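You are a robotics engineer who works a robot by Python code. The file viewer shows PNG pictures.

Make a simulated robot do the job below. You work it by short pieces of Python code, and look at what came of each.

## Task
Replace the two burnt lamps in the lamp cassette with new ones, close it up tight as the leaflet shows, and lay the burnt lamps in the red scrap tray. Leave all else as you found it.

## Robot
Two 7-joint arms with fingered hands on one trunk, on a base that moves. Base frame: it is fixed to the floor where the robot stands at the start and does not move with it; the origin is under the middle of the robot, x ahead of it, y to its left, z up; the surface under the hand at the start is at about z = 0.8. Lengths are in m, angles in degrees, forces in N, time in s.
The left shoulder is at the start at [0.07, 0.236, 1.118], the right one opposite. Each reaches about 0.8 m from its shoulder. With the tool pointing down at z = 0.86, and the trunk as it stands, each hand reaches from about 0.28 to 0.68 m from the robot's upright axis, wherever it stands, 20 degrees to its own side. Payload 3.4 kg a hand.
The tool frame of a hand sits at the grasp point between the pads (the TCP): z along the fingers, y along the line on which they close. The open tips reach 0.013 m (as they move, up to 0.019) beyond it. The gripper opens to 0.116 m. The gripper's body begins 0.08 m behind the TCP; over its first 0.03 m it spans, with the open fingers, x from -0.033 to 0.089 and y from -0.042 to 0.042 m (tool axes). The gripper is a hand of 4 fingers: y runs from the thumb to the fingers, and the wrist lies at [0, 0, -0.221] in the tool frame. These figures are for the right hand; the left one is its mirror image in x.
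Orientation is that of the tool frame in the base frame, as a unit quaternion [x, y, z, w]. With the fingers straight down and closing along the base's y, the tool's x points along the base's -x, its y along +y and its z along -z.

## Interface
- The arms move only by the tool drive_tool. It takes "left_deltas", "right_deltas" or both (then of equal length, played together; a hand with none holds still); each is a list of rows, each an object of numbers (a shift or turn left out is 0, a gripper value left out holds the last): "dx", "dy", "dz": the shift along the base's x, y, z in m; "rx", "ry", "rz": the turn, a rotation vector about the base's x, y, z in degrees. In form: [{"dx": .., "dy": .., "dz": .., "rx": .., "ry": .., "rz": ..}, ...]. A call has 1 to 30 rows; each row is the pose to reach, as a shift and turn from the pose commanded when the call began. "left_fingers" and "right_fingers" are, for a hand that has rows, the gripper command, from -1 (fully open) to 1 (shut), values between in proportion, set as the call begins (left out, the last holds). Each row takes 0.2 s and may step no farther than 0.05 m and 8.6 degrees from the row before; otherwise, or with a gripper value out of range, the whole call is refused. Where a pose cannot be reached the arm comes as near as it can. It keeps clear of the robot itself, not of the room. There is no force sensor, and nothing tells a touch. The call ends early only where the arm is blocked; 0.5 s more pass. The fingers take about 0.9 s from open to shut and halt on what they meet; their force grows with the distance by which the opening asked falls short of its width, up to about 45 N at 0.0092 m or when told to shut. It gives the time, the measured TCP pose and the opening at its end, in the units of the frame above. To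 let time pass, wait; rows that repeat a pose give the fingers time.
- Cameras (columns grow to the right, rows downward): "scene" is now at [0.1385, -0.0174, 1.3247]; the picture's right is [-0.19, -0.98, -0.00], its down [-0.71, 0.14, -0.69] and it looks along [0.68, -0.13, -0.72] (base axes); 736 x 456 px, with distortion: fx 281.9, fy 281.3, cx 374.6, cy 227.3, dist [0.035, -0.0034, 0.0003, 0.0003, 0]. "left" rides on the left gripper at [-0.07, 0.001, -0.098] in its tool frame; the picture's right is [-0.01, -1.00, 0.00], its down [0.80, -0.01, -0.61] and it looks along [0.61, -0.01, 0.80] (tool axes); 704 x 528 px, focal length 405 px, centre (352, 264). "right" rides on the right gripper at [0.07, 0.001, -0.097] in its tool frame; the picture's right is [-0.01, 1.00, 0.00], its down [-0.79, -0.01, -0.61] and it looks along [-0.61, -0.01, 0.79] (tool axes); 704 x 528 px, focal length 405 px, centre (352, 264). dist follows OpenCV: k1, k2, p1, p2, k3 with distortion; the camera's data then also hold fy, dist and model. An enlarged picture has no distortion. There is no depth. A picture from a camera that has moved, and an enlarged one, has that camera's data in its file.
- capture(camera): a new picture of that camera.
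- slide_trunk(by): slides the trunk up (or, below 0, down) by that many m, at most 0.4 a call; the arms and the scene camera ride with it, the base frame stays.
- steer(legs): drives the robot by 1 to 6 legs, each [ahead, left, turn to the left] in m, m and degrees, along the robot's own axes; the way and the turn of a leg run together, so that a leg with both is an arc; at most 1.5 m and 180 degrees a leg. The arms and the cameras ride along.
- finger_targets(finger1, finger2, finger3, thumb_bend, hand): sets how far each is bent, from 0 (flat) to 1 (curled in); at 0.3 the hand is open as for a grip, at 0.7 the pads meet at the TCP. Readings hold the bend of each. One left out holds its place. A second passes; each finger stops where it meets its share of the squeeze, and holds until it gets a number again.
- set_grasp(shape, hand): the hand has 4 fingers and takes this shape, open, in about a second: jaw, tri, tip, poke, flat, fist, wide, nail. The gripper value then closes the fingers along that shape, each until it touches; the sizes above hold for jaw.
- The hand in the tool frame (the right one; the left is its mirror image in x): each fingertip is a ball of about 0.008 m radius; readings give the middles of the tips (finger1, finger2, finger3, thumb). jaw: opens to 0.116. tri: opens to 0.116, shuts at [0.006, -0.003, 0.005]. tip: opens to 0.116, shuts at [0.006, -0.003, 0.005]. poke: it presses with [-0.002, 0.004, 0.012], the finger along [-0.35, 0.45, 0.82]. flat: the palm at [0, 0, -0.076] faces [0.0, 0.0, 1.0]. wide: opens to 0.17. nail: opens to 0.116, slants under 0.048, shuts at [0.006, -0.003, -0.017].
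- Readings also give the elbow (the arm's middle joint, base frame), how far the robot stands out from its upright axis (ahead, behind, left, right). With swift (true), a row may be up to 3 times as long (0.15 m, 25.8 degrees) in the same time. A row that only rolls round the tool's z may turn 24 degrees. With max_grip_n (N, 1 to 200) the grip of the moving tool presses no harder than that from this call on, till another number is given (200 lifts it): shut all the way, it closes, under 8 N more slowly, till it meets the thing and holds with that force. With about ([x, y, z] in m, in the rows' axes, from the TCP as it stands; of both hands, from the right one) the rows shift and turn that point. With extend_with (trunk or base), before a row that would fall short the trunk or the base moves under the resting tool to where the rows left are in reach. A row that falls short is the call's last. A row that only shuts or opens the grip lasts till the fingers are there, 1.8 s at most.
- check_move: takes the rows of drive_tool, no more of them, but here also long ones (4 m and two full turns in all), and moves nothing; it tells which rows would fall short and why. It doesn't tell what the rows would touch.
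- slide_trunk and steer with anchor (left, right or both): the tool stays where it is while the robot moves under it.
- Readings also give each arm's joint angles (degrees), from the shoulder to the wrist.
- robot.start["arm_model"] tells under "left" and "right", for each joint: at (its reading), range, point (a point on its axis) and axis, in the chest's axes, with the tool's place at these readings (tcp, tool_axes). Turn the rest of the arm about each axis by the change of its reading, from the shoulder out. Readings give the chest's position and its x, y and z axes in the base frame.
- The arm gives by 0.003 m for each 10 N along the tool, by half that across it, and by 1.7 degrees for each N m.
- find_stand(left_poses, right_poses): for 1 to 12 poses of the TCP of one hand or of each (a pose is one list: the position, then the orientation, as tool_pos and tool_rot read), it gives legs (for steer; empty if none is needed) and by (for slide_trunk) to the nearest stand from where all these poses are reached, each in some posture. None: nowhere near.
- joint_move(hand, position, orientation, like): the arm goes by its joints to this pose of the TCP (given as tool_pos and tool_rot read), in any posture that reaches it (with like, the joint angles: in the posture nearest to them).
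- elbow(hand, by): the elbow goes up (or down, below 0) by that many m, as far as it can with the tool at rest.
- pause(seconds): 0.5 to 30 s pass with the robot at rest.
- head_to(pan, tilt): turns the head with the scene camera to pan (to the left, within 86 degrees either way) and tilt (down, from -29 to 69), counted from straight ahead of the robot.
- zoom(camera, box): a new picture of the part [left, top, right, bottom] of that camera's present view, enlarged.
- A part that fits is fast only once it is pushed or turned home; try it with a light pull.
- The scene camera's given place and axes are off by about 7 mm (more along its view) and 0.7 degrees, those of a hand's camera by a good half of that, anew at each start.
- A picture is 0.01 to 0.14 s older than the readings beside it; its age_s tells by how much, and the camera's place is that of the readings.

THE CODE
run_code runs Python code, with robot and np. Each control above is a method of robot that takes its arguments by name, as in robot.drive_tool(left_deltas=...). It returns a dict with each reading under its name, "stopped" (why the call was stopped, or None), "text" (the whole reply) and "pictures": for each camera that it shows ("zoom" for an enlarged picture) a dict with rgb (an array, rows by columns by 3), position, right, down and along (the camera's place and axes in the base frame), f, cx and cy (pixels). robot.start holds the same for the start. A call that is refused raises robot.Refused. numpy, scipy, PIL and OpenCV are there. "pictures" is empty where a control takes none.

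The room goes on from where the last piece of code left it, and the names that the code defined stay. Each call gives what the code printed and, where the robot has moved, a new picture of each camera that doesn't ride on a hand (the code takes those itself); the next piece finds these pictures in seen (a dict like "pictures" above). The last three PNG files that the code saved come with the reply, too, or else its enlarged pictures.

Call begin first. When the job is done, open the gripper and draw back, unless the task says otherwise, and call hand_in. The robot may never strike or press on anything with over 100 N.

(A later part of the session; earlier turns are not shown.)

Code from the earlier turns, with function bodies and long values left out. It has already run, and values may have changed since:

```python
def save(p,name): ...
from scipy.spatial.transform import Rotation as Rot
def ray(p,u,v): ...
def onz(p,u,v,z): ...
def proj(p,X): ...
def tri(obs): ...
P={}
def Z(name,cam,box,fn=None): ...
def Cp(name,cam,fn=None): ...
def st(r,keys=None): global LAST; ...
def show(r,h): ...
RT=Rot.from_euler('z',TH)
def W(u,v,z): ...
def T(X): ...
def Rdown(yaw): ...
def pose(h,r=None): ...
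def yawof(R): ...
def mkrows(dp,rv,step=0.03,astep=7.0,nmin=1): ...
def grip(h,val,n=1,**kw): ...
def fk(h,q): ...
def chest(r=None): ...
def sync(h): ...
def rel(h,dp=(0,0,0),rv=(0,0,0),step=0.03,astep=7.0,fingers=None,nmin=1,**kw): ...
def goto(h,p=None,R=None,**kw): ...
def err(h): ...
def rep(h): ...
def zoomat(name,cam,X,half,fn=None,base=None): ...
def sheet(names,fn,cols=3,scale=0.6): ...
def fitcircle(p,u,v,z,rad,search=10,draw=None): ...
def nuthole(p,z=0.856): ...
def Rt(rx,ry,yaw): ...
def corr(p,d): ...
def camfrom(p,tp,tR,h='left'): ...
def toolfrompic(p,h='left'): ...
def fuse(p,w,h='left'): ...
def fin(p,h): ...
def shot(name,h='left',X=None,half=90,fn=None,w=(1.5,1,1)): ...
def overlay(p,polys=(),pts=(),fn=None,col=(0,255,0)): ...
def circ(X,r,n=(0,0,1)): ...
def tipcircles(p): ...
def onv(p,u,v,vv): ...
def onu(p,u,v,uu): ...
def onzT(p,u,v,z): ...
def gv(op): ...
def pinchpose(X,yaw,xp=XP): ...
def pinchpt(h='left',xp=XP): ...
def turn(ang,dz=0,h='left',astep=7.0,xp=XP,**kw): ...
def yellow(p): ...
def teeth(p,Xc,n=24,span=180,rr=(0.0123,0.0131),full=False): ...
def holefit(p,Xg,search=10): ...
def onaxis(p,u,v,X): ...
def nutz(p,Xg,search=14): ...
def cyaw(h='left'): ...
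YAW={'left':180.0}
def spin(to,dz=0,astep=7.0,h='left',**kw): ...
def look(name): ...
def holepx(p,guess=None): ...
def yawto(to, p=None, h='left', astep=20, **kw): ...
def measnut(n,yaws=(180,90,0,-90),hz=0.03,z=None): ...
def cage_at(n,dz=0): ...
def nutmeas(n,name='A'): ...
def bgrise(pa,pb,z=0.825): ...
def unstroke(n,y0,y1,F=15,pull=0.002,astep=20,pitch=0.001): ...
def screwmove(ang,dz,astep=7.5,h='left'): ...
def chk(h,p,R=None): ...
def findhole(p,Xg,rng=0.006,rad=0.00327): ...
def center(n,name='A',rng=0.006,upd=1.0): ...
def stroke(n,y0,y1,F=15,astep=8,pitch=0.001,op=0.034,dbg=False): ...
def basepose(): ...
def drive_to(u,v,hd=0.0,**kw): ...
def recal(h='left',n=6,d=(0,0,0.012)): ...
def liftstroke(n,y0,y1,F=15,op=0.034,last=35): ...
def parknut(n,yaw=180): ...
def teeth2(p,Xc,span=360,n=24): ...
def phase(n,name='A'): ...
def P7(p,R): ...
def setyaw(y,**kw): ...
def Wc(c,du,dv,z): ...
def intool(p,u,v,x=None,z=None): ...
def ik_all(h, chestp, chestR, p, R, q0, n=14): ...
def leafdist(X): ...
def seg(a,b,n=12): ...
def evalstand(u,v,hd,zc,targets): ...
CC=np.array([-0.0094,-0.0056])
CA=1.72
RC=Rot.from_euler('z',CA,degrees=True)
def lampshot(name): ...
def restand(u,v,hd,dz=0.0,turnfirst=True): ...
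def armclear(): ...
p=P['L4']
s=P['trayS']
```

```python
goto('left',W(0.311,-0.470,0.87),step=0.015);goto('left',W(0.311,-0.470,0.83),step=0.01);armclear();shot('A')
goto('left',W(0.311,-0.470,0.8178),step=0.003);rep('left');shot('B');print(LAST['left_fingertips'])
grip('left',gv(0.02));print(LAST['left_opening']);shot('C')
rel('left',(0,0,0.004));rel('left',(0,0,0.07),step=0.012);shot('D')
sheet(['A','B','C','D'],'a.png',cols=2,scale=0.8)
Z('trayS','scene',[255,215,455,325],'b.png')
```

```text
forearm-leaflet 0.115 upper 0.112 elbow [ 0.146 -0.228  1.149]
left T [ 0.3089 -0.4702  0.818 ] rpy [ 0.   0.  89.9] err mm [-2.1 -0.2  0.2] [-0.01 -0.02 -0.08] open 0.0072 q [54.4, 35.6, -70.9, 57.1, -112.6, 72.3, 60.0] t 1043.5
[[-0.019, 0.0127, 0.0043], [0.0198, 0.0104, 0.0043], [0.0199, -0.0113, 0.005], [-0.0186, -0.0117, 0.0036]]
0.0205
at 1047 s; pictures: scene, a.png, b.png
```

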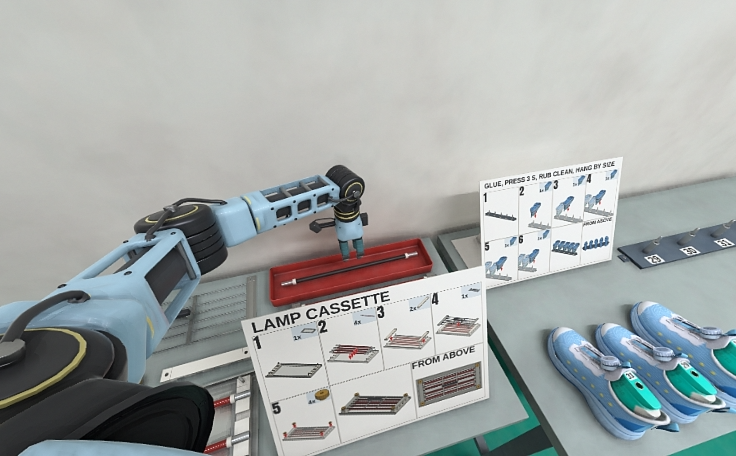

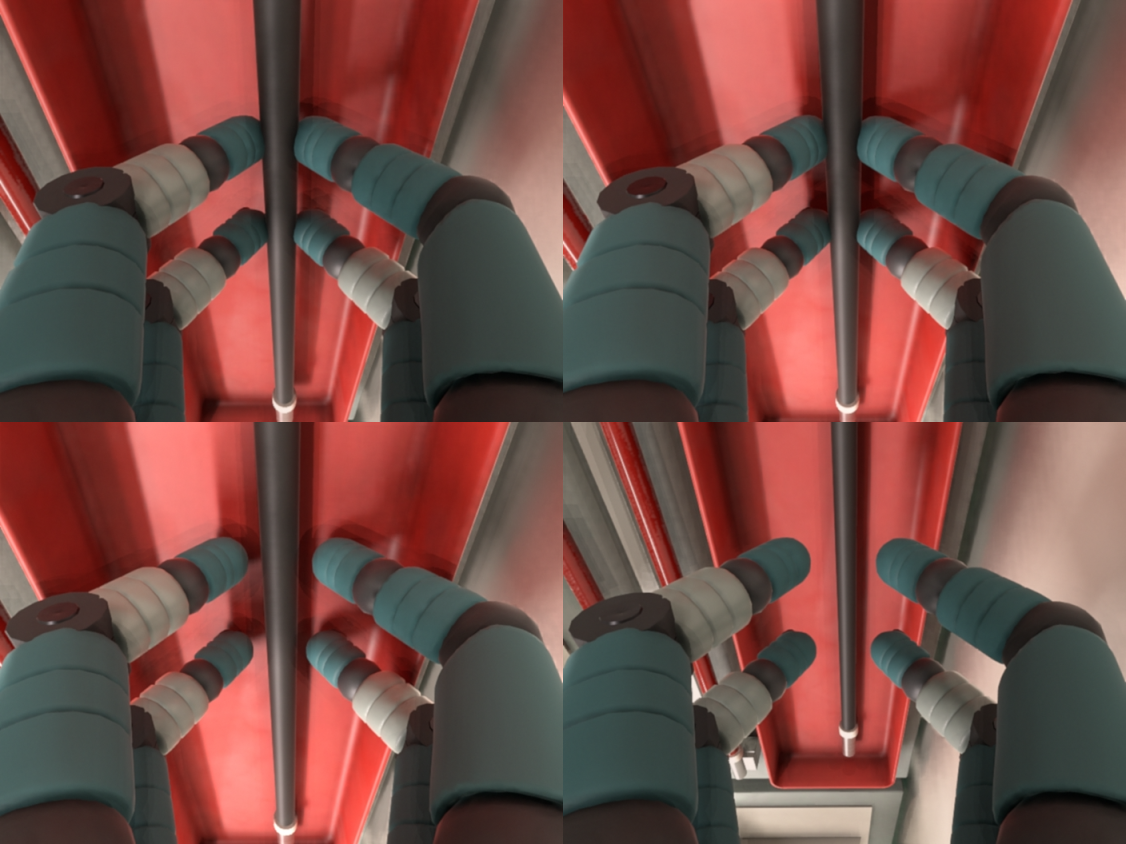

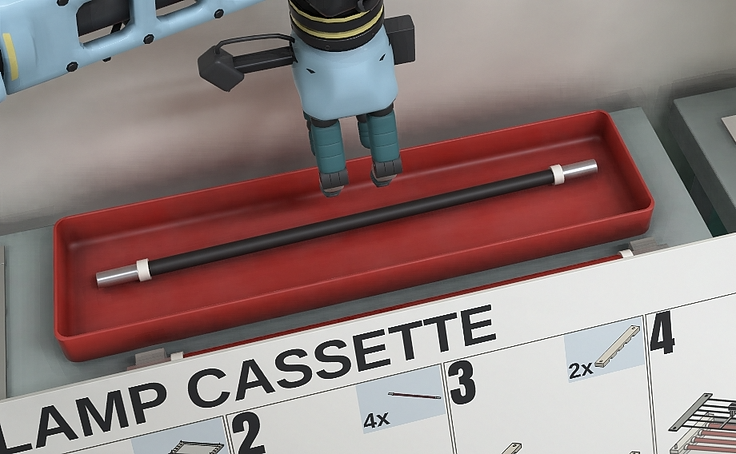

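```python
goto('left',W(0.25,-0.40,0.90),fingers=gv(0.08));armclear()
st(robot.elbow(hand='left',by=0.08));armclear();rep('left')
goto('left',W(0.19,-0.355,0.875));armclear();shot('rk3',X=W(0.19,-0.33,0.82),half=170,fn='a.png')
goto('left',W(0.19,-0.27,0.865));armclear();shot('rk4',X=W(0.19,-0.33,0.82),half=130,fn='b.png')
goto('left',W(0.20,-0.45,0.875));armclear();goto('left',W(0.20,-0.58,0.875));armclear();rep('left');shot('rk5',X=W(0.19,-0.67,0.82),half=130,fn='c.png')
```

```text
forearm-leaflet 0.150 upper 0.187 elbow [ 0.144 -0.116  1.186]
forearm-leaflet 0.180 upper 0.221 elbow [ 0.167 -0.137  1.26 ]
left T [ 0.2485 -0.3988  0.9007] rpy [ 0.1  0.2 90. ] err mm [-1.5  1.2  0.7] [-0.24  0.08  0.01] open 0.079 q [88.9, 60.8, -116.0, 98.6, -94.9, 63.3, 79.0] t 1049.8
forearm-leaflet 0.119 upper 0.230 elbow [ 0.15  -0.093  1.253]
forearm-leaflet 0.116 upper 0.252 elbow [ 0.107 -0.027  1.256]
forearm-leaflet 0.128 upper 0.201 elbow [ 0.173 -0.179  1.243]
forearm-leaflet 0.129 upper 0.168 elbow [ 0.155 -0.301  1.22 ]
left T [ 0.1992 -0.5809  0.8763] rpy [ 0.1 -0.1 90. ] err mm [-0.8 -0.9  1.3] [0.08 0.06 0.01] open 0.079 q [79.4, 25.4, -107.0, 70.7, -92.2, 66.6, 87.1] t 1055.9
at 1056 s; pictures: scene, a.png, b.png, c.png
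```

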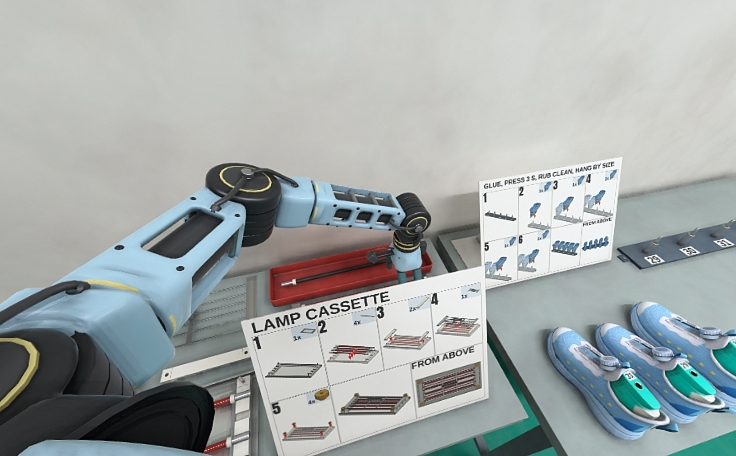

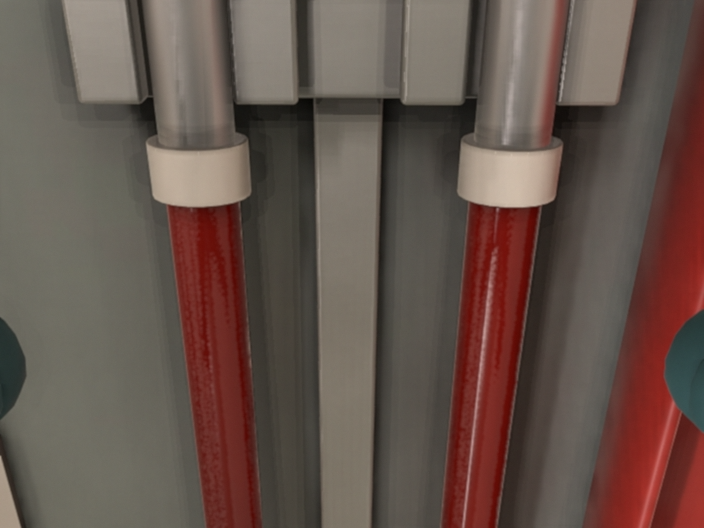

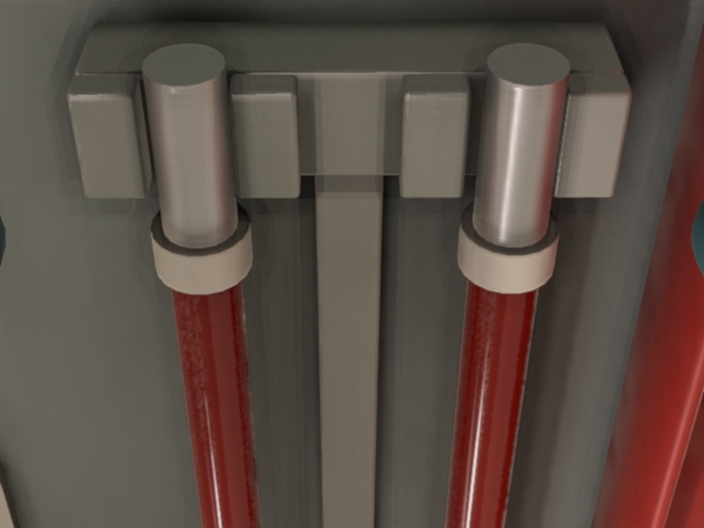

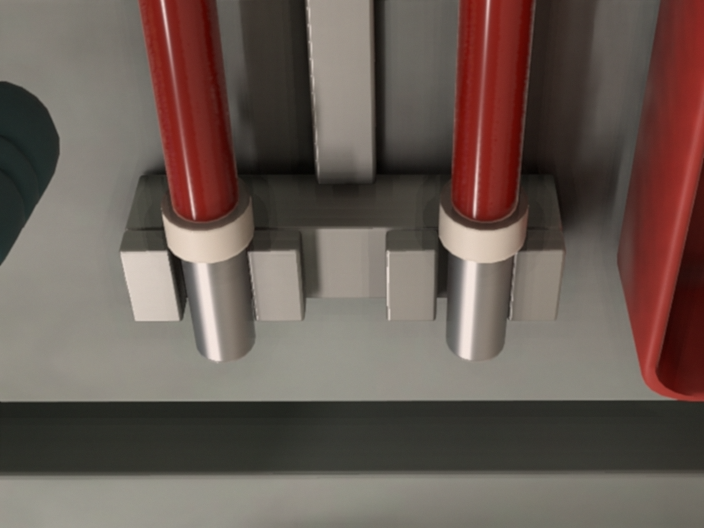

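```python
k3,k4,k5=P['rk3'],P['rk4'],P['rk5']
for n,a,b in [('F outer ctr',(197.5,141),(202,233)),('B outer ctr',(512,142),(509,233)),('F inner top',(201,207),(203,293)),('B inner top',(508,208),(509,293))]:
    X,rs=tri([(k3,*a),(k4,*b)]);print(n,T(X),rs)
for z in (0.818,0.820,0.822):
    print(z,'dia',np.linalg.norm(onz(k3,147,141,z)-onz(k3,248,141,z)),'spacing',np.linalg.norm(onz(k3,197.5,141,z)-onz(k3,512,142,z)),'far inner ctr',onzT(k5,207,204,z),onzT(k5,484,205,z),'far outer top',onzT(k5,208,261,z+0.008),onzT(k5,484,262,z+0.008))
print('cap end',onzT(k4,184,65,0.82),onzT(k4,528,65,0.82))
```

```text
F outer ctr [ 0.1658 -0.3214  0.8222] [0.0001, 0.0001]
B outer ctr [ 0.2152 -0.3215  0.8222] [0.0, 0.0]
F inner top [ 0.1659 -0.3301  0.8268] [0.0, 0.0]
B inner top [ 0.2152 -0.3303  0.8267] [0.0002, 0.0002]
0.818 dia 0.01637560104411247 spacing 0.051082203040706174 far inner ctr [ 0.1635 -0.6566  0.818 ] [ 0.2146 -0.657   0.818 ] far outer top [ 0.1641 -0.6633  0.826 ] [ 0.2144 -0.6637  0.826 ]
0.82 dia 0.016154943321221714 spacing 0.05039388127634246 far inner ctr [ 0.164  -0.6547  0.82  ] [ 0.2144 -0.6551  0.82  ] far outer top [ 0.1646 -0.6612  0.828 ] [ 0.2142 -0.6616  0.828 ]
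0.822 dia 0.015934285598331068 spacing 0.04970555951197886 far inner ctr [ 0.1645 -0.6529  0.822 ] [ 0.2142 -0.6533  0.822 ] far outer top [ 0.1651 -0.6591  0.83  ] [ 0.214  -0.6596  0.83  ]
cap end [ 0.1656 -0.2914  0.82  ] [ 0.2157 -0.2915  0.82  ]
at 1056 s; pictures: none, as the robot has not moved
```

```python
goto('left',W(0.20,-0.4918,0.875));armclear();shot('rk6',fn='a.png')
grip('left',gv(0.02))
goto('left',W(0.165,-0.4918,0.87),Rdown(89.75),step=0.01);YAW['left']=89.75;armclear()
goto('left',W(0.165,-0.4918,0.842),step=0.008);armclear();rep('left');p=shot('A')
overlay(p,[np.array([W(0.1642+s*0.006,-0.654,0.8205),W(0.1654+s*0.006,-0.43,0.8205)]) for s in (-1,1)],fn='b.png')
Z('sc','scene',[280,190,440,320],'c.png')
```

```text
forearm-leaflet 0.130 upper 0.188 elbow [ 0.173 -0.219  1.237]
forearm-leaflet 0.093 upper 0.186 elbow [ 0.173 -0.22   1.234]
forearm-leaflet 0.090 upper 0.175 elbow [ 0.17  -0.227  1.221]
left T [ 0.1632 -0.4915  0.8432] rpy [ 0.1  0.1 89.9] err mm [-1.8  0.3  1.2] [-0.07  0.09  0.19] open 0.0206 q [79.4, 41.3, -113.6, 94.6, -101.8, 60.4, 98.0] t 1061.6
at 1062 s; pictures: scene, a.png, b.png, c.png
```

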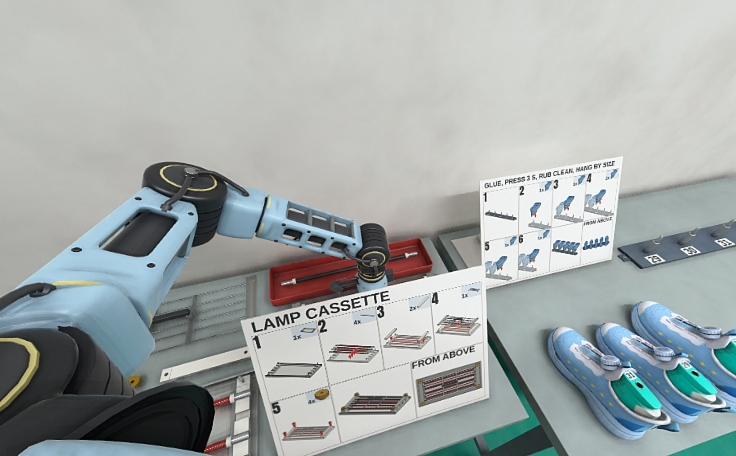

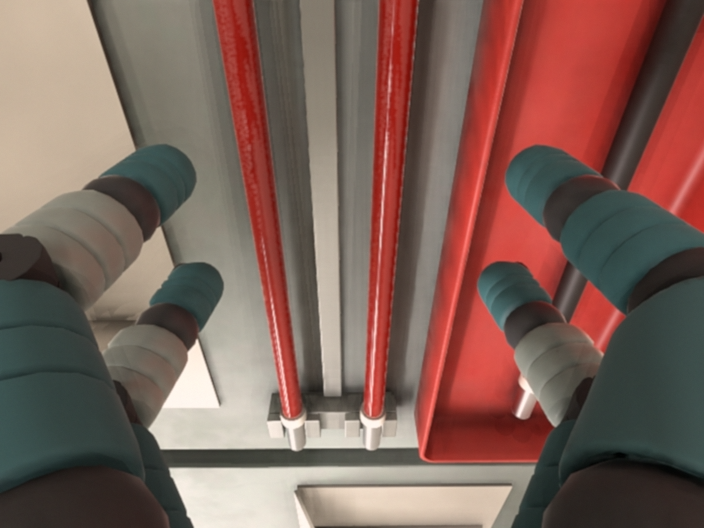

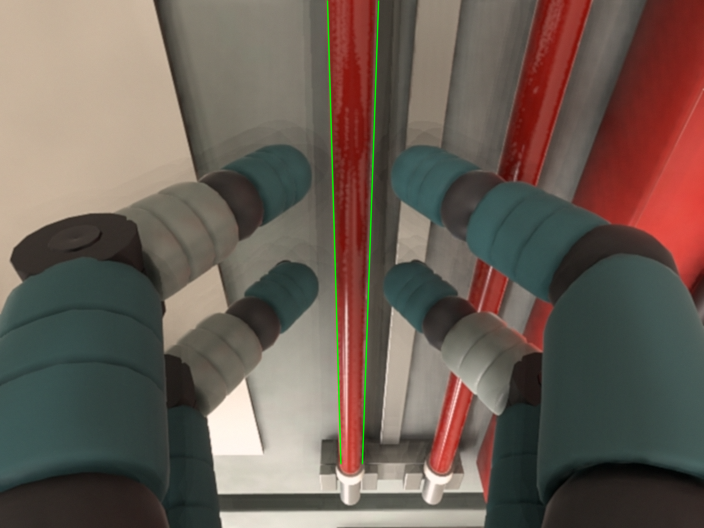

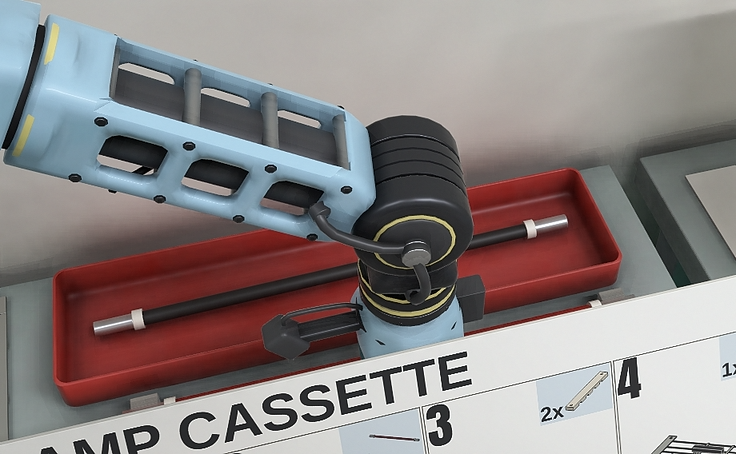

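```python
p=P['rk6'];print('tray rim',onzT(p,518,0,0.832),onzT(p,523,0,0.832),'foot',onzT(p,483,0,0.80),'A',onzT(P['A'],703,88,0.832))
goto('left',W(0.165,-0.4918,0.8248),step=0.004);rep('left');armclear();lampshot('N0')
r=grip('left',1,max_grip_n=8);print(r['left_fingertips'],r['left_opening']);lampshot('N1')
rel('left',(0,0,0.008),nmin=4);rel('left',(0,0,0.04),step=0.01);lampshot('N2');rep('left')
sheet(['N0','N1','N2','N0z','N1z','N2z'],'a.png',scale=0.65)
```

```text
tray rim [ 0.2473 -0.4391  0.832 ] [ 0.2487 -0.4391  0.832 ] foot [ 0.2463 -0.4414  0.8   ] A [ 0.2486 -0.4542  0.832 ]
left T [ 0.1638 -0.4913  0.8261] rpy [ 0.2 -0.  90.1] err mm [-1.2  0.5  1.3] [0.01 0.16 0.36] open 0.0206 q [77.1, 39.8, -114.0, 91.9, -102.8, 58.6, 97.8] t 1063.1
forearm-leaflet 0.090 upper 0.167 elbow [ 0.168 -0.233  1.211]
[[-0.0194, 0.0113, 0.0043], [0.0194, 0.0112, 0.0035], [0.0186, -0.0118, 0.0041], [-0.0179, -0.0115, 0.005]] 0.0102
left T [ 0.1646 -0.492   0.8731] rpy [ 0.1 -0.1 90. ] err mm [-0.4 -0.2  0.3] [0.09 0.07 0.28] open 0.0102 q [82.9, 43.3, -113.0, 98.4, -100.1, 63.3, 98.5] t 1067.0
at 1067 s; pictures: scene, a.png
```

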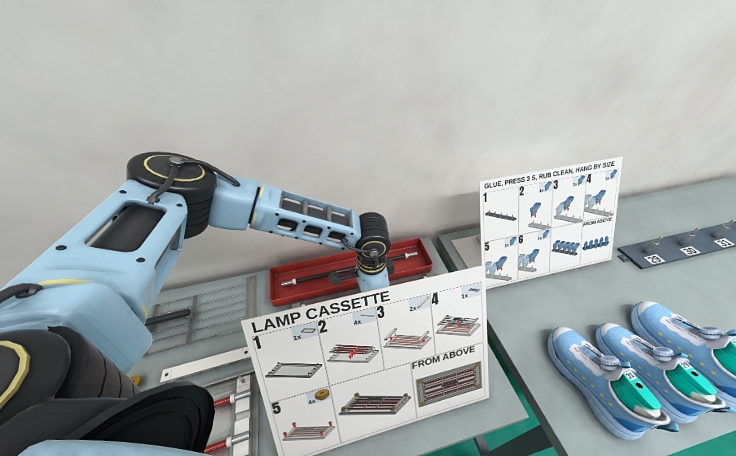

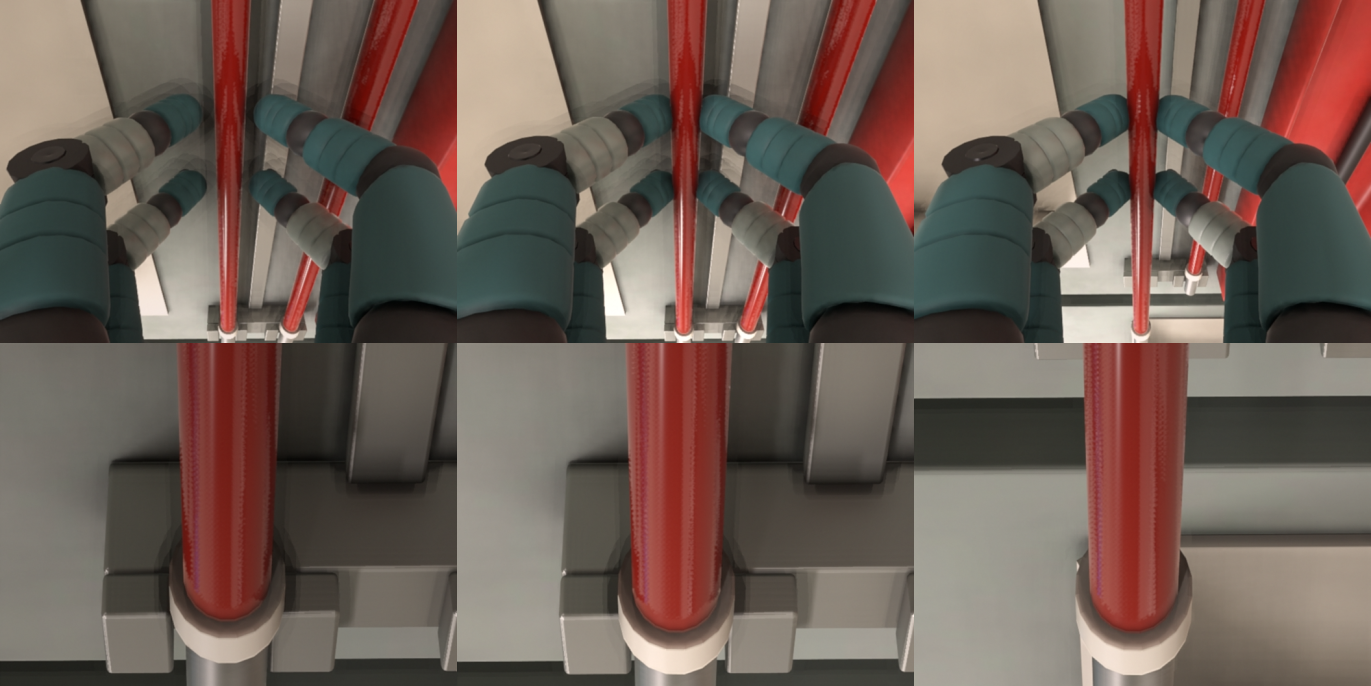

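```python
goto('left',W(0.205,-0.47,0.91),Rdown(90),step=0.02);YAW['left']=90.;goto('left',W(0.21,-0.10,0.91),step=0.025);armclear()
r=restand(-0.315,-0.13,0,dz=-0.04,turnfirst=False);lampshot('N3')
st(robot.head_to(pan=8,tilt=58))
goto('left',W(0.21,-0.005,0.91),step=0.02);goto('left',Wc(CC,0.018,0,0.90),Rdown(90+CA),step=0.025);YAW['left']=90+CA
recal(n=6,d=(0,0,-0.012));goto('left',Wc(CC,0.018,0,0.87),Rdown(90+CA),step=0.015);rep('left');lampshot('N4')
sheet(['N3','N4','N3z','N4z'],'a.png',cols=2)
```

```text
forearm-leaflet 0.222 upper 0.272 elbow [-0.02   0.054  1.268]
base (array([-0.3154, -0.1251]), 0.5) None [0.315, -0.2687, 1.2411]
left T [ 0.2104 -0.0982  0.912 ] rpy [ 0.1 -0.2 90.4] err mm [0.4 1.8 2. ] [0.25 0.06 0.36] open 0.0099 q [85.6, 11.0, -104.1, 68.2, -88.5, 74.6, 57.6] t 1084.9
recal [-1.   1.5  2.4] [0.08 0.26 0.07] [0.6 0.8 0.8]
left T [ 0.0081 -0.0052  0.871 ] rpy [-0.2  0.3 91.9] err mm [-0.5 -0.1  1. ] [-0.26 -0.23  0.18] open 0.01 q [83.5, 43.6, -114.8, 126.1, -112.4, 69.5, 89.3] t 1096.7
at 1097 s; pictures: scene, a.png
```

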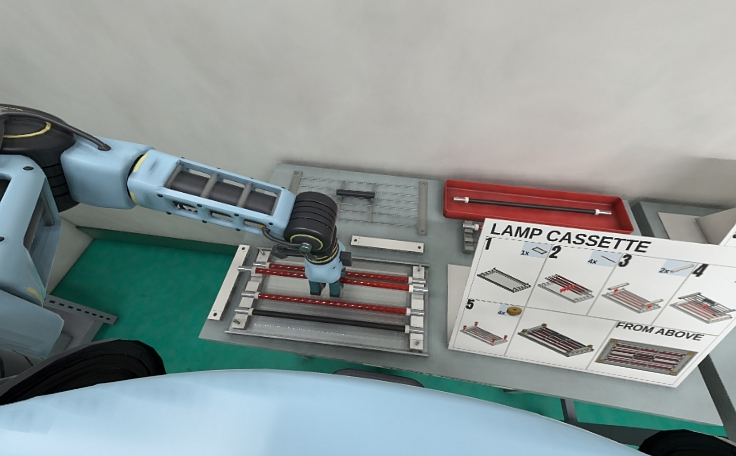

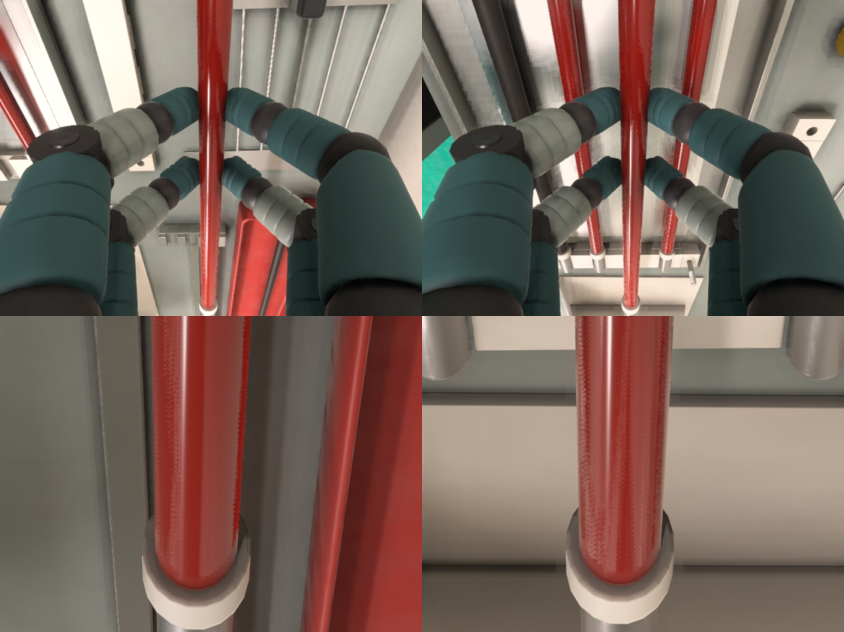

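```python
def tubecenter(p,row,x0=300,x1=404):
    im=np.asarray(p['rgb']).astype(float)[row-2:row+3].mean(0);red=(im[:,0]-im[:,1])/(im[:,0]+im[:,1]+10)
    m=red>0.25;idx=np.where(m[x0:x1])[0]+x0
    return idx.min(),idx.max()
def lampinhand(name):
    p=P[name];z=P[name+'z'];a,b=tubecenter(p,6);n=intool(p,(a+b)/2,6,z=0.0043)
    a2,b2=tubecenter(z,380,230,470);f=intool(z,(a2+b2)/2,380,z=0.0043)
    sl=(f[1]-n[1])/(f[0]-n[0]);y0=n[1]-sl*n[0];print(name,(a,b),(a2,b2),n,f,'yaw',np.degrees(sl),'y0',y0);return sl,y0
for k in ['N0','N1','N2','N3','N4']: sl,y0=lampinhand(k)
def lamppose(du,z,sl,y0,dv=0.0):
    R=Rdown(90+CA)*Rot.from_euler('z',-np.arctan(sl));return Wc(CC,du,dv,z)-R.apply([0,y0,0]),R
goto('left',*lamppose(0.018,0.838,sl,y0),step=0.008);rep('left');lampshot('N5')
S=Cp('S','scene')
zoomat('eL','scene',Wc(CC,0.018,0.18,0.825),45,'b.png',base=S);zoomat('eR','scene',Wc(CC,0.018,-0.18,0.825),45,'c.png',base=S)
sheet(['N5','N5z'],'a.png',cols=2,scale=0.9)
```

```text
N0 (np.int64(326), np.int64(383)) (np.int64(287), np.int64(411)) [-0.055  -0.0013  0.0043] [ 0.1676 -0.0003  0.0043] yaw 0.2561703773232567 y0 -0.0010285605732021459
N1 (np.int64(325), np.int64(383)) (np.int64(272), np.int64(400)) [-0.055  -0.0012  0.0043] [0.1676 0.0009 0.0043] yaw 0.5325641002875086 y0 -0.0006635408604046684
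N2 (np.int64(325), np.int64(383)) (np.int64(273), np.int64(396)) [-0.055  -0.0012  0.0043] [0.1676 0.001  0.0043] yaw 0.5674126886696411 y0 -0.0006300721236654376
N3 (np.int64(329), np.int64(386)) (np.int64(263), np.int64(390)) [-0.055  -0.0019  0.0043] [0.1676 0.0018 0.0043] yaw 0.9326704421849231 y0 -0.0009762926974757424
N4 (np.int64(328), np.int64(387)) (np.int64(269), np.int64(389)) [-0.055  -0.0019  0.0043] [0.1676 0.0015 0.0043] yaw 0.874587049773889 y0 -0.0010320753271626931
left T [ 0.0064 -0.0043  0.8376] rpy [ 0.   0.2 92.8] err mm [-1.2  0.8 -0.4] [-0.16  0.01  0.2 ] open 0.0103 q [79.3, 41.7, -116.4, 122.2, -116.4, 66.9, 90.5] t 1098.1
at 1098 s; pictures: scene, b.png, c.png, a.png
```

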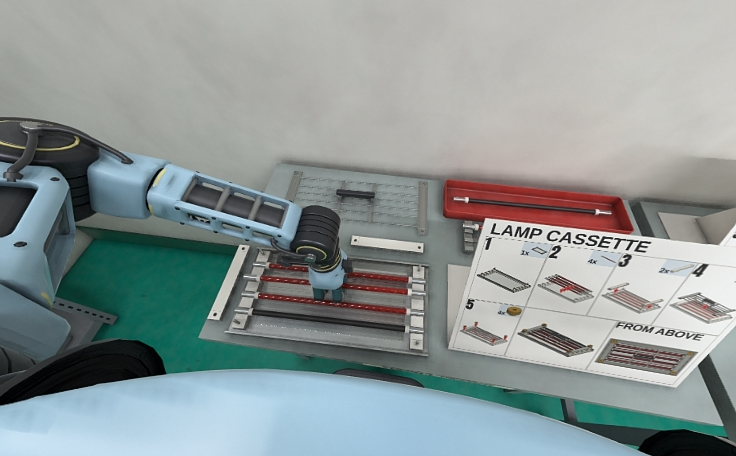

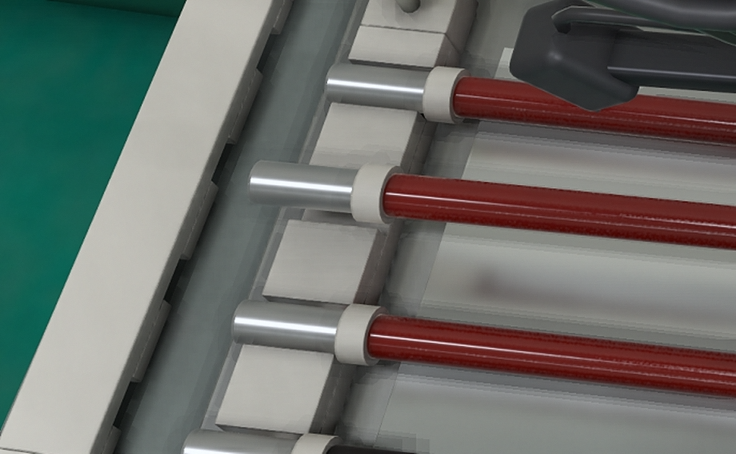

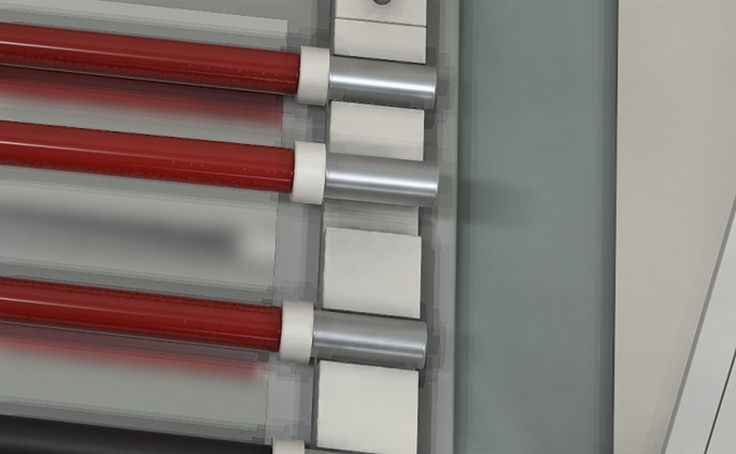

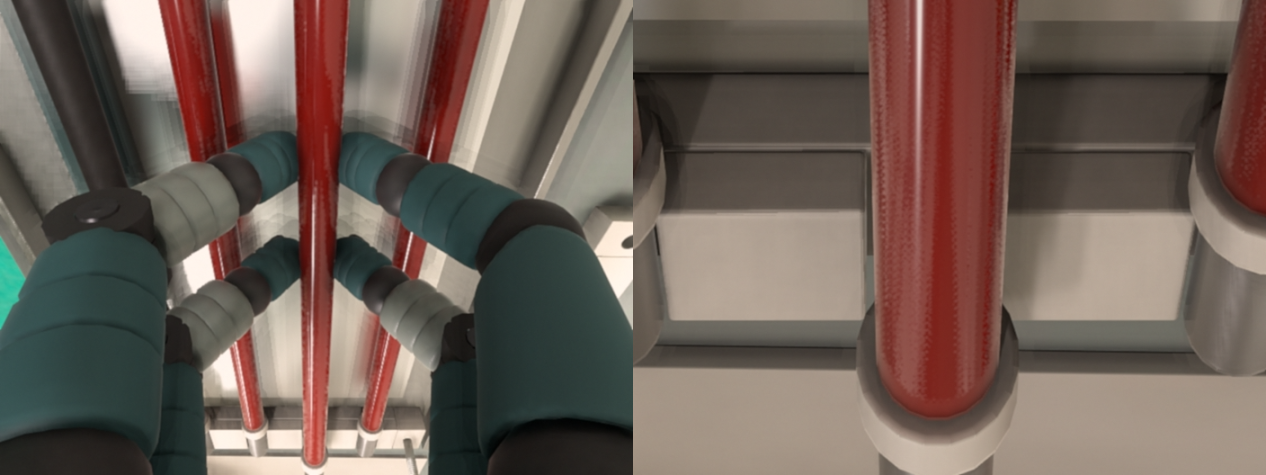

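```python
def toC(X): return RC.inv().apply(T(X)-np.r_[CC,0])
eR,eL=P['eR'],P['eL']
zc=0.838-0.0043
for p,held,n4,n2,blk in [(eR,(325,174),(329,77),(312,332),[(331,108),(326,228)]),(eL,(353,192),(424,93),(337,333),[(418,110),(378,226)])]:
    h=toC(onz(p,*held,zc+0.006));a=toC(onz(p,*n4,0.824));b=toC(onz(p,*n2,0.824));print('held',h,'nb',a,b,'mid',(a+b)/2,'block',[toC(onz(p,*q,0.818)) for q in blk])
```

```text
held [ 0.0265 -0.1654  0.8397] nb [ 0.0602 -0.1667  0.824 ] [-0.0113 -0.1653  0.824 ] mid [ 0.0244 -0.166   0.824 ] block [array([ 0.0535, -0.1683,  0.818 ]), array([ 0.019 , -0.1684,  0.818 ])]
held [0.0221 0.179  0.8397] nb [0.0593 0.1762 0.824 ] [-0.0126  0.1774  0.824 ] mid [0.0234 0.1768 0.824 ] block [array([0.0563, 0.1791, 0.818 ]), array([0.0205, 0.1791, 0.818 ])]
at 1098 s; pictures: none, as the robot has not moved
```

```python
def relC(du=0,dv=0,dz=0,yaw=0,**kw): 
    r=rel('left',(RT*RC).apply([du,dv,dz]),(0,0,yaw),**kw);return r
relC(-0.0002,-0.001,-0.008,-0.45,nmin=3)
def ends(du,tag=''):
    S=Cp('S','scene');zoomat('eL'+tag,'scene',Wc(CC,du,0.18,0.825),45,base=S);zoomat('eR'+tag,'scene',Wc(CC,du,-0.18,0.825),45,base=S)
ends(0.018,'1')
relC(dz=-0.0075,nmin=4);rep('left');ends(0.018,'2');lampshot('N6')
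sheet(['eL1','eR1','eL2','eR2','N6','N6z'],'a.png',cols=2,scale=0.85)
```

```text
left T [ 0.0071 -0.0063  0.8233] rpy [ 0.1  0.1 92.3] err mm [-0.3 -0.2  0.8] [-0.08  0.09  0.16] open 0.01 q [78.6, 40.1, -118.1, 119.9, -117.5, 64.9, 90.4] t 1100.6
at 1101 s; pictures: scene, a.png
```

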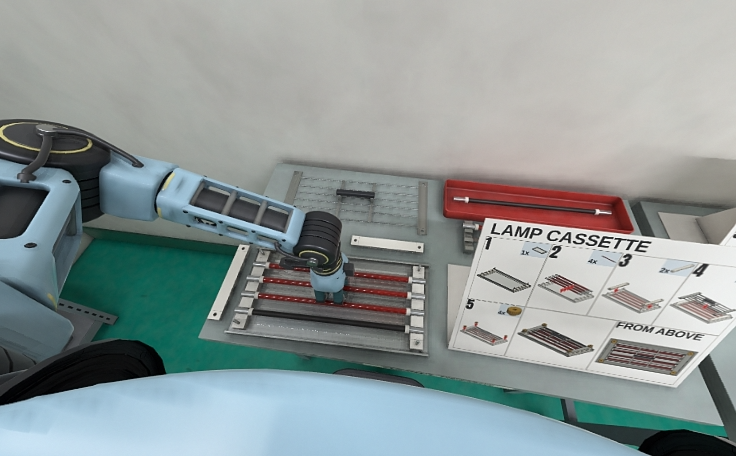

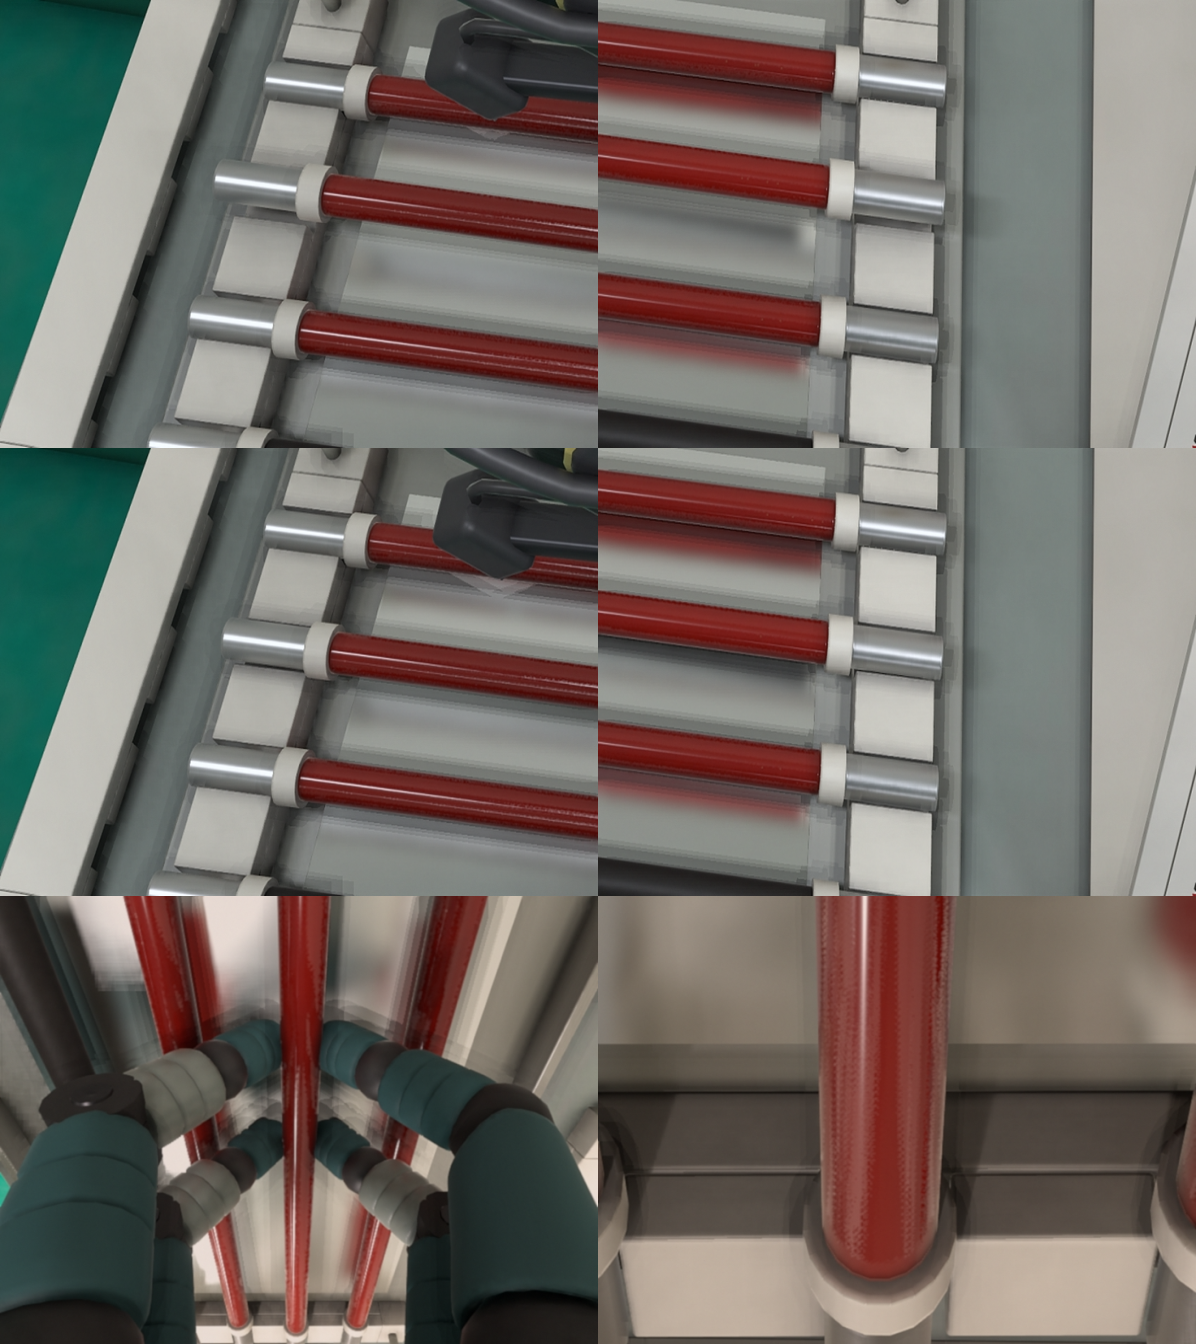

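```python
relC(dz=-0.0022,nmin=2);grip('left',gv(0.018));lampshot('N7');rel('left',(0,0,0.04),step=0.008);ends(0.018,'3')
goto('left',Wc(CC,-0.054,0,0.86),Rdown(90+CA),step=0.02,fingers=gv(0.019));YAW['left']=90+CA
goto('left',Wc(CC,-0.054,0,0.84),step=0.01);rep('left')
p=shot('A');im=overlay(p,[np.array([Wc(CC,-0.054+s*0.006,-0.17,0.818),Wc(CC,-0.054+s*0.006,0.06,0.818)]) for s in (-1,1)])
sheet(['eL3','eR3','N7z',im],'a.png',cols=2,scale=0.85)
```

```text
left T [-0.0632 -0.0073  0.8403] rpy [ 0.   0.  91.7] err mm [ 0.2 -0.1  0.3] [-0.    0.    0.01] open 0.0205 q [76.7, 42.6, -120.5, 133.8, -126.4, 70.3, 102.2] t 1106.9
at 1107 s; pictures: scene, a.png
```

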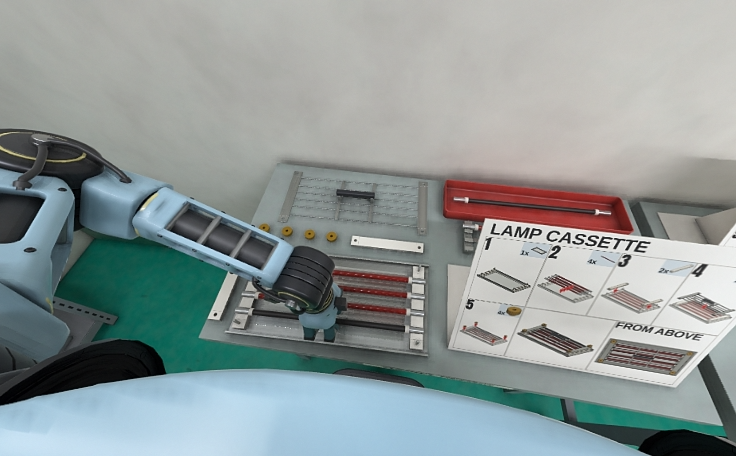

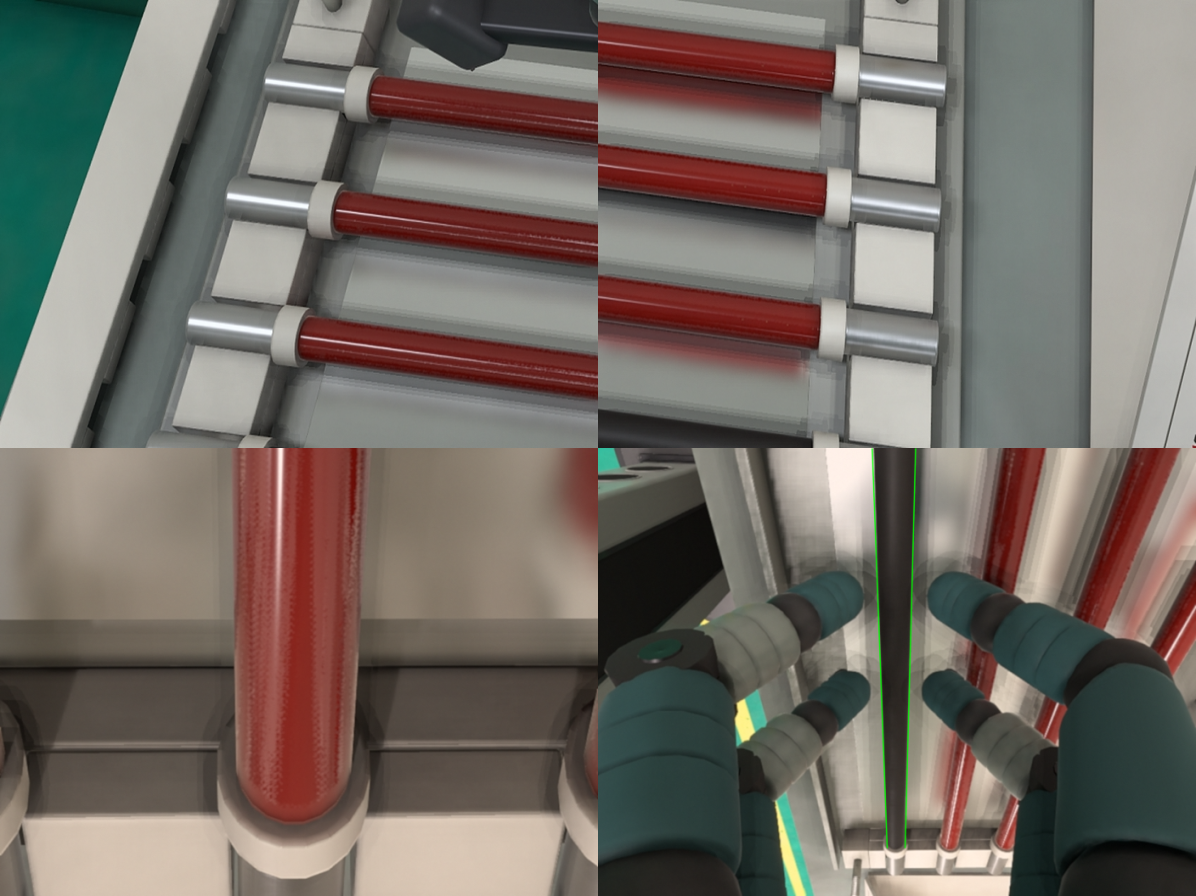

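```python
goto('left',Wc(CC,-0.054,0,0.822),step=0.004)
r=grip('left',1,max_grip_n=8);print(r['left_fingertips'],r['left_opening']);lampshot('L0')
rel('left',(0,0,0.008),nmin=4);rel('left',(0,0,0.04),step=0.008);lampshot('L1');rep('left')
goto('left',W(0.0,-0.005,0.91),step=0.02);goto('left',W(0.21,-0.005,0.91),step=0.02);goto('left',W(0.21,-0.10,0.91),Rdown(90),step=0.02);YAW['left']=90.
r=restand(-0.30,-0.35,-40,dz=0.04);armclear();lampshot('L2')
st(robot.head_to(pan=25,tilt=45))
goto('left',W(0.287,-0.2,0.91),step=0.02);armclear()
goto('left',W(0.287,-0.33,0.91),step=0.02);armclear()
goto('left',W(0.287,-0.468,0.91),step=0.02);armclear();recal(n=4,d=(0,0,-0.01));rep('left');lampshot('L3')
sheet(['L0','L1','L2','L3'],'a.png',cols=2,scale=0.8)
```

```text
[[-0.0184, 0.0105, 0.0033], [0.0197, 0.0111, 0.0048], [0.0187, -0.0126, 0.0045], [-0.0185, -0.0117, 0.0042]] 0.0094
left T [-0.0638 -0.0072  0.8689] rpy [-0.2  0.  91.7] err mm [-0.4  0.  -1.1] [-0.01 -0.16  0.01] open 0.0095 q [80.2, 44.2, -118.4, 138.0, -122.2, 72.9, 102.1] t 1112.6
base (array([-0.2973, -0.3608]), -39.3) None [0.3679, -0.4876, 1.2781]
left T [ 0.2091 -0.1008  0.9093] rpy [-0.2 -0.1 90.2] err mm [-0.9 -0.8 -0.7] [ 0.06 -0.25  0.19] open 0.0099 q [79.4, 117.4, -111.7, 116.4, -100.5, 59.9, 40.5] t 1131.0
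forearm-leaflet 0.220 upper 0.274 elbow [-0.013  0.048  1.286]
forearm-leaflet 0.218 upper 0.259 elbow [ 0.089 -0.01   1.267]
forearm-leaflet 0.196 upper 0.233 elbow [ 0.149 -0.088  1.256]
forearm-leaflet 0.199 upper 0.198 elbow [ 0.179 -0.204  1.244]
recal [-1.2 -2.4 -1.8] [ 0.18 -0.24  0.22] [0.7 1.1 0.6]
left T [ 0.2851 -0.4709  0.9075] rpy [-0.2 -0.1 90.2] err mm [-0.4 -0.7 -0.7] [-0.08  0.01 -0.03] open 0.0091 q [81.4, 47.1, -104.4, 81.2, -93.3, 68.7, 75.0] t 1141.7
at 1142 s; pictures: scene, a.png
```

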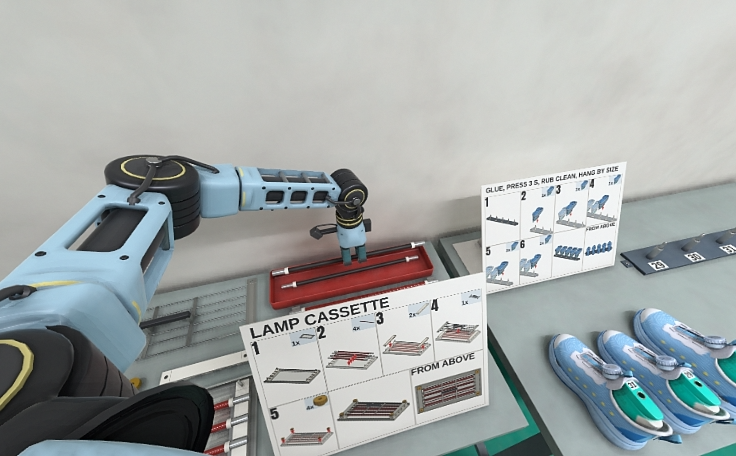

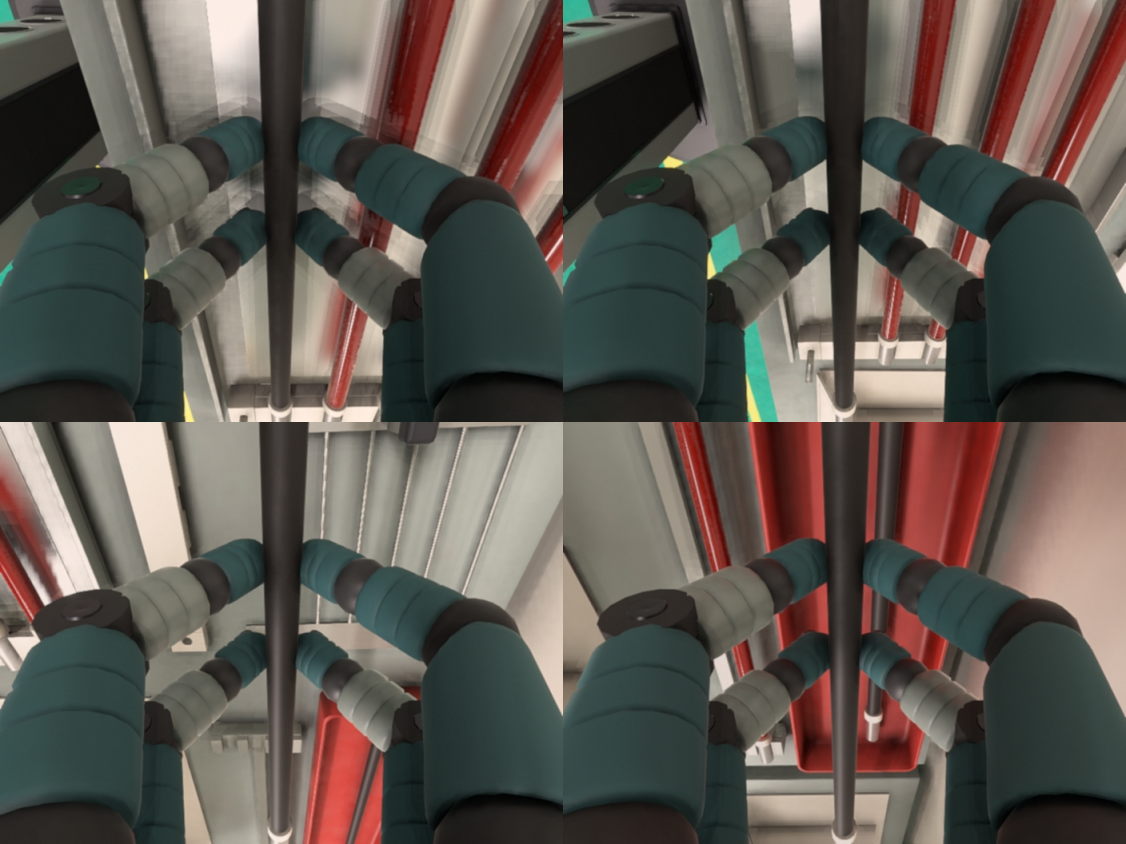

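```python
p=P['L3'];print('first lamp',onzT(p,(891-563)/0.8,8,0.811),onzT(p,(873-563)/0.8,(720-422)/0.8,0.811),'rim',onzT(p,(750-563)/0.8,2,0.832),onzT(p,(1005-563)/0.8,2,0.832))
goto('left',W(0.285,-0.470,0.86),step=0.015);goto('left',W(0.285,-0.470,0.834),step=0.008);shot('A');armclear()
p=P['A'];save(p,'b.png');rep('left')
```

```text
first lamp [ 0.3094 -0.4232  0.811 ] [ 0.313  -0.6477  0.811 ] rim [ 0.2454 -0.42    0.832 ] [ 0.3561 -0.4197  0.832 ]
forearm-leaflet 0.165 upper 0.167 elbow [ 0.172 -0.228  1.208]
left T [ 0.2869 -0.4702  0.8343] rpy [-0.2 -0.1 90.2] err mm [ 1.9 -0.2  0.3] [ 0.    0.09 -0.03] open 0.0091 q [73.0, 41.0, -105.2, 70.5, -94.5, 61.0, 71.9] t 1144.6
at 1145 s; pictures: scene, b.png
```

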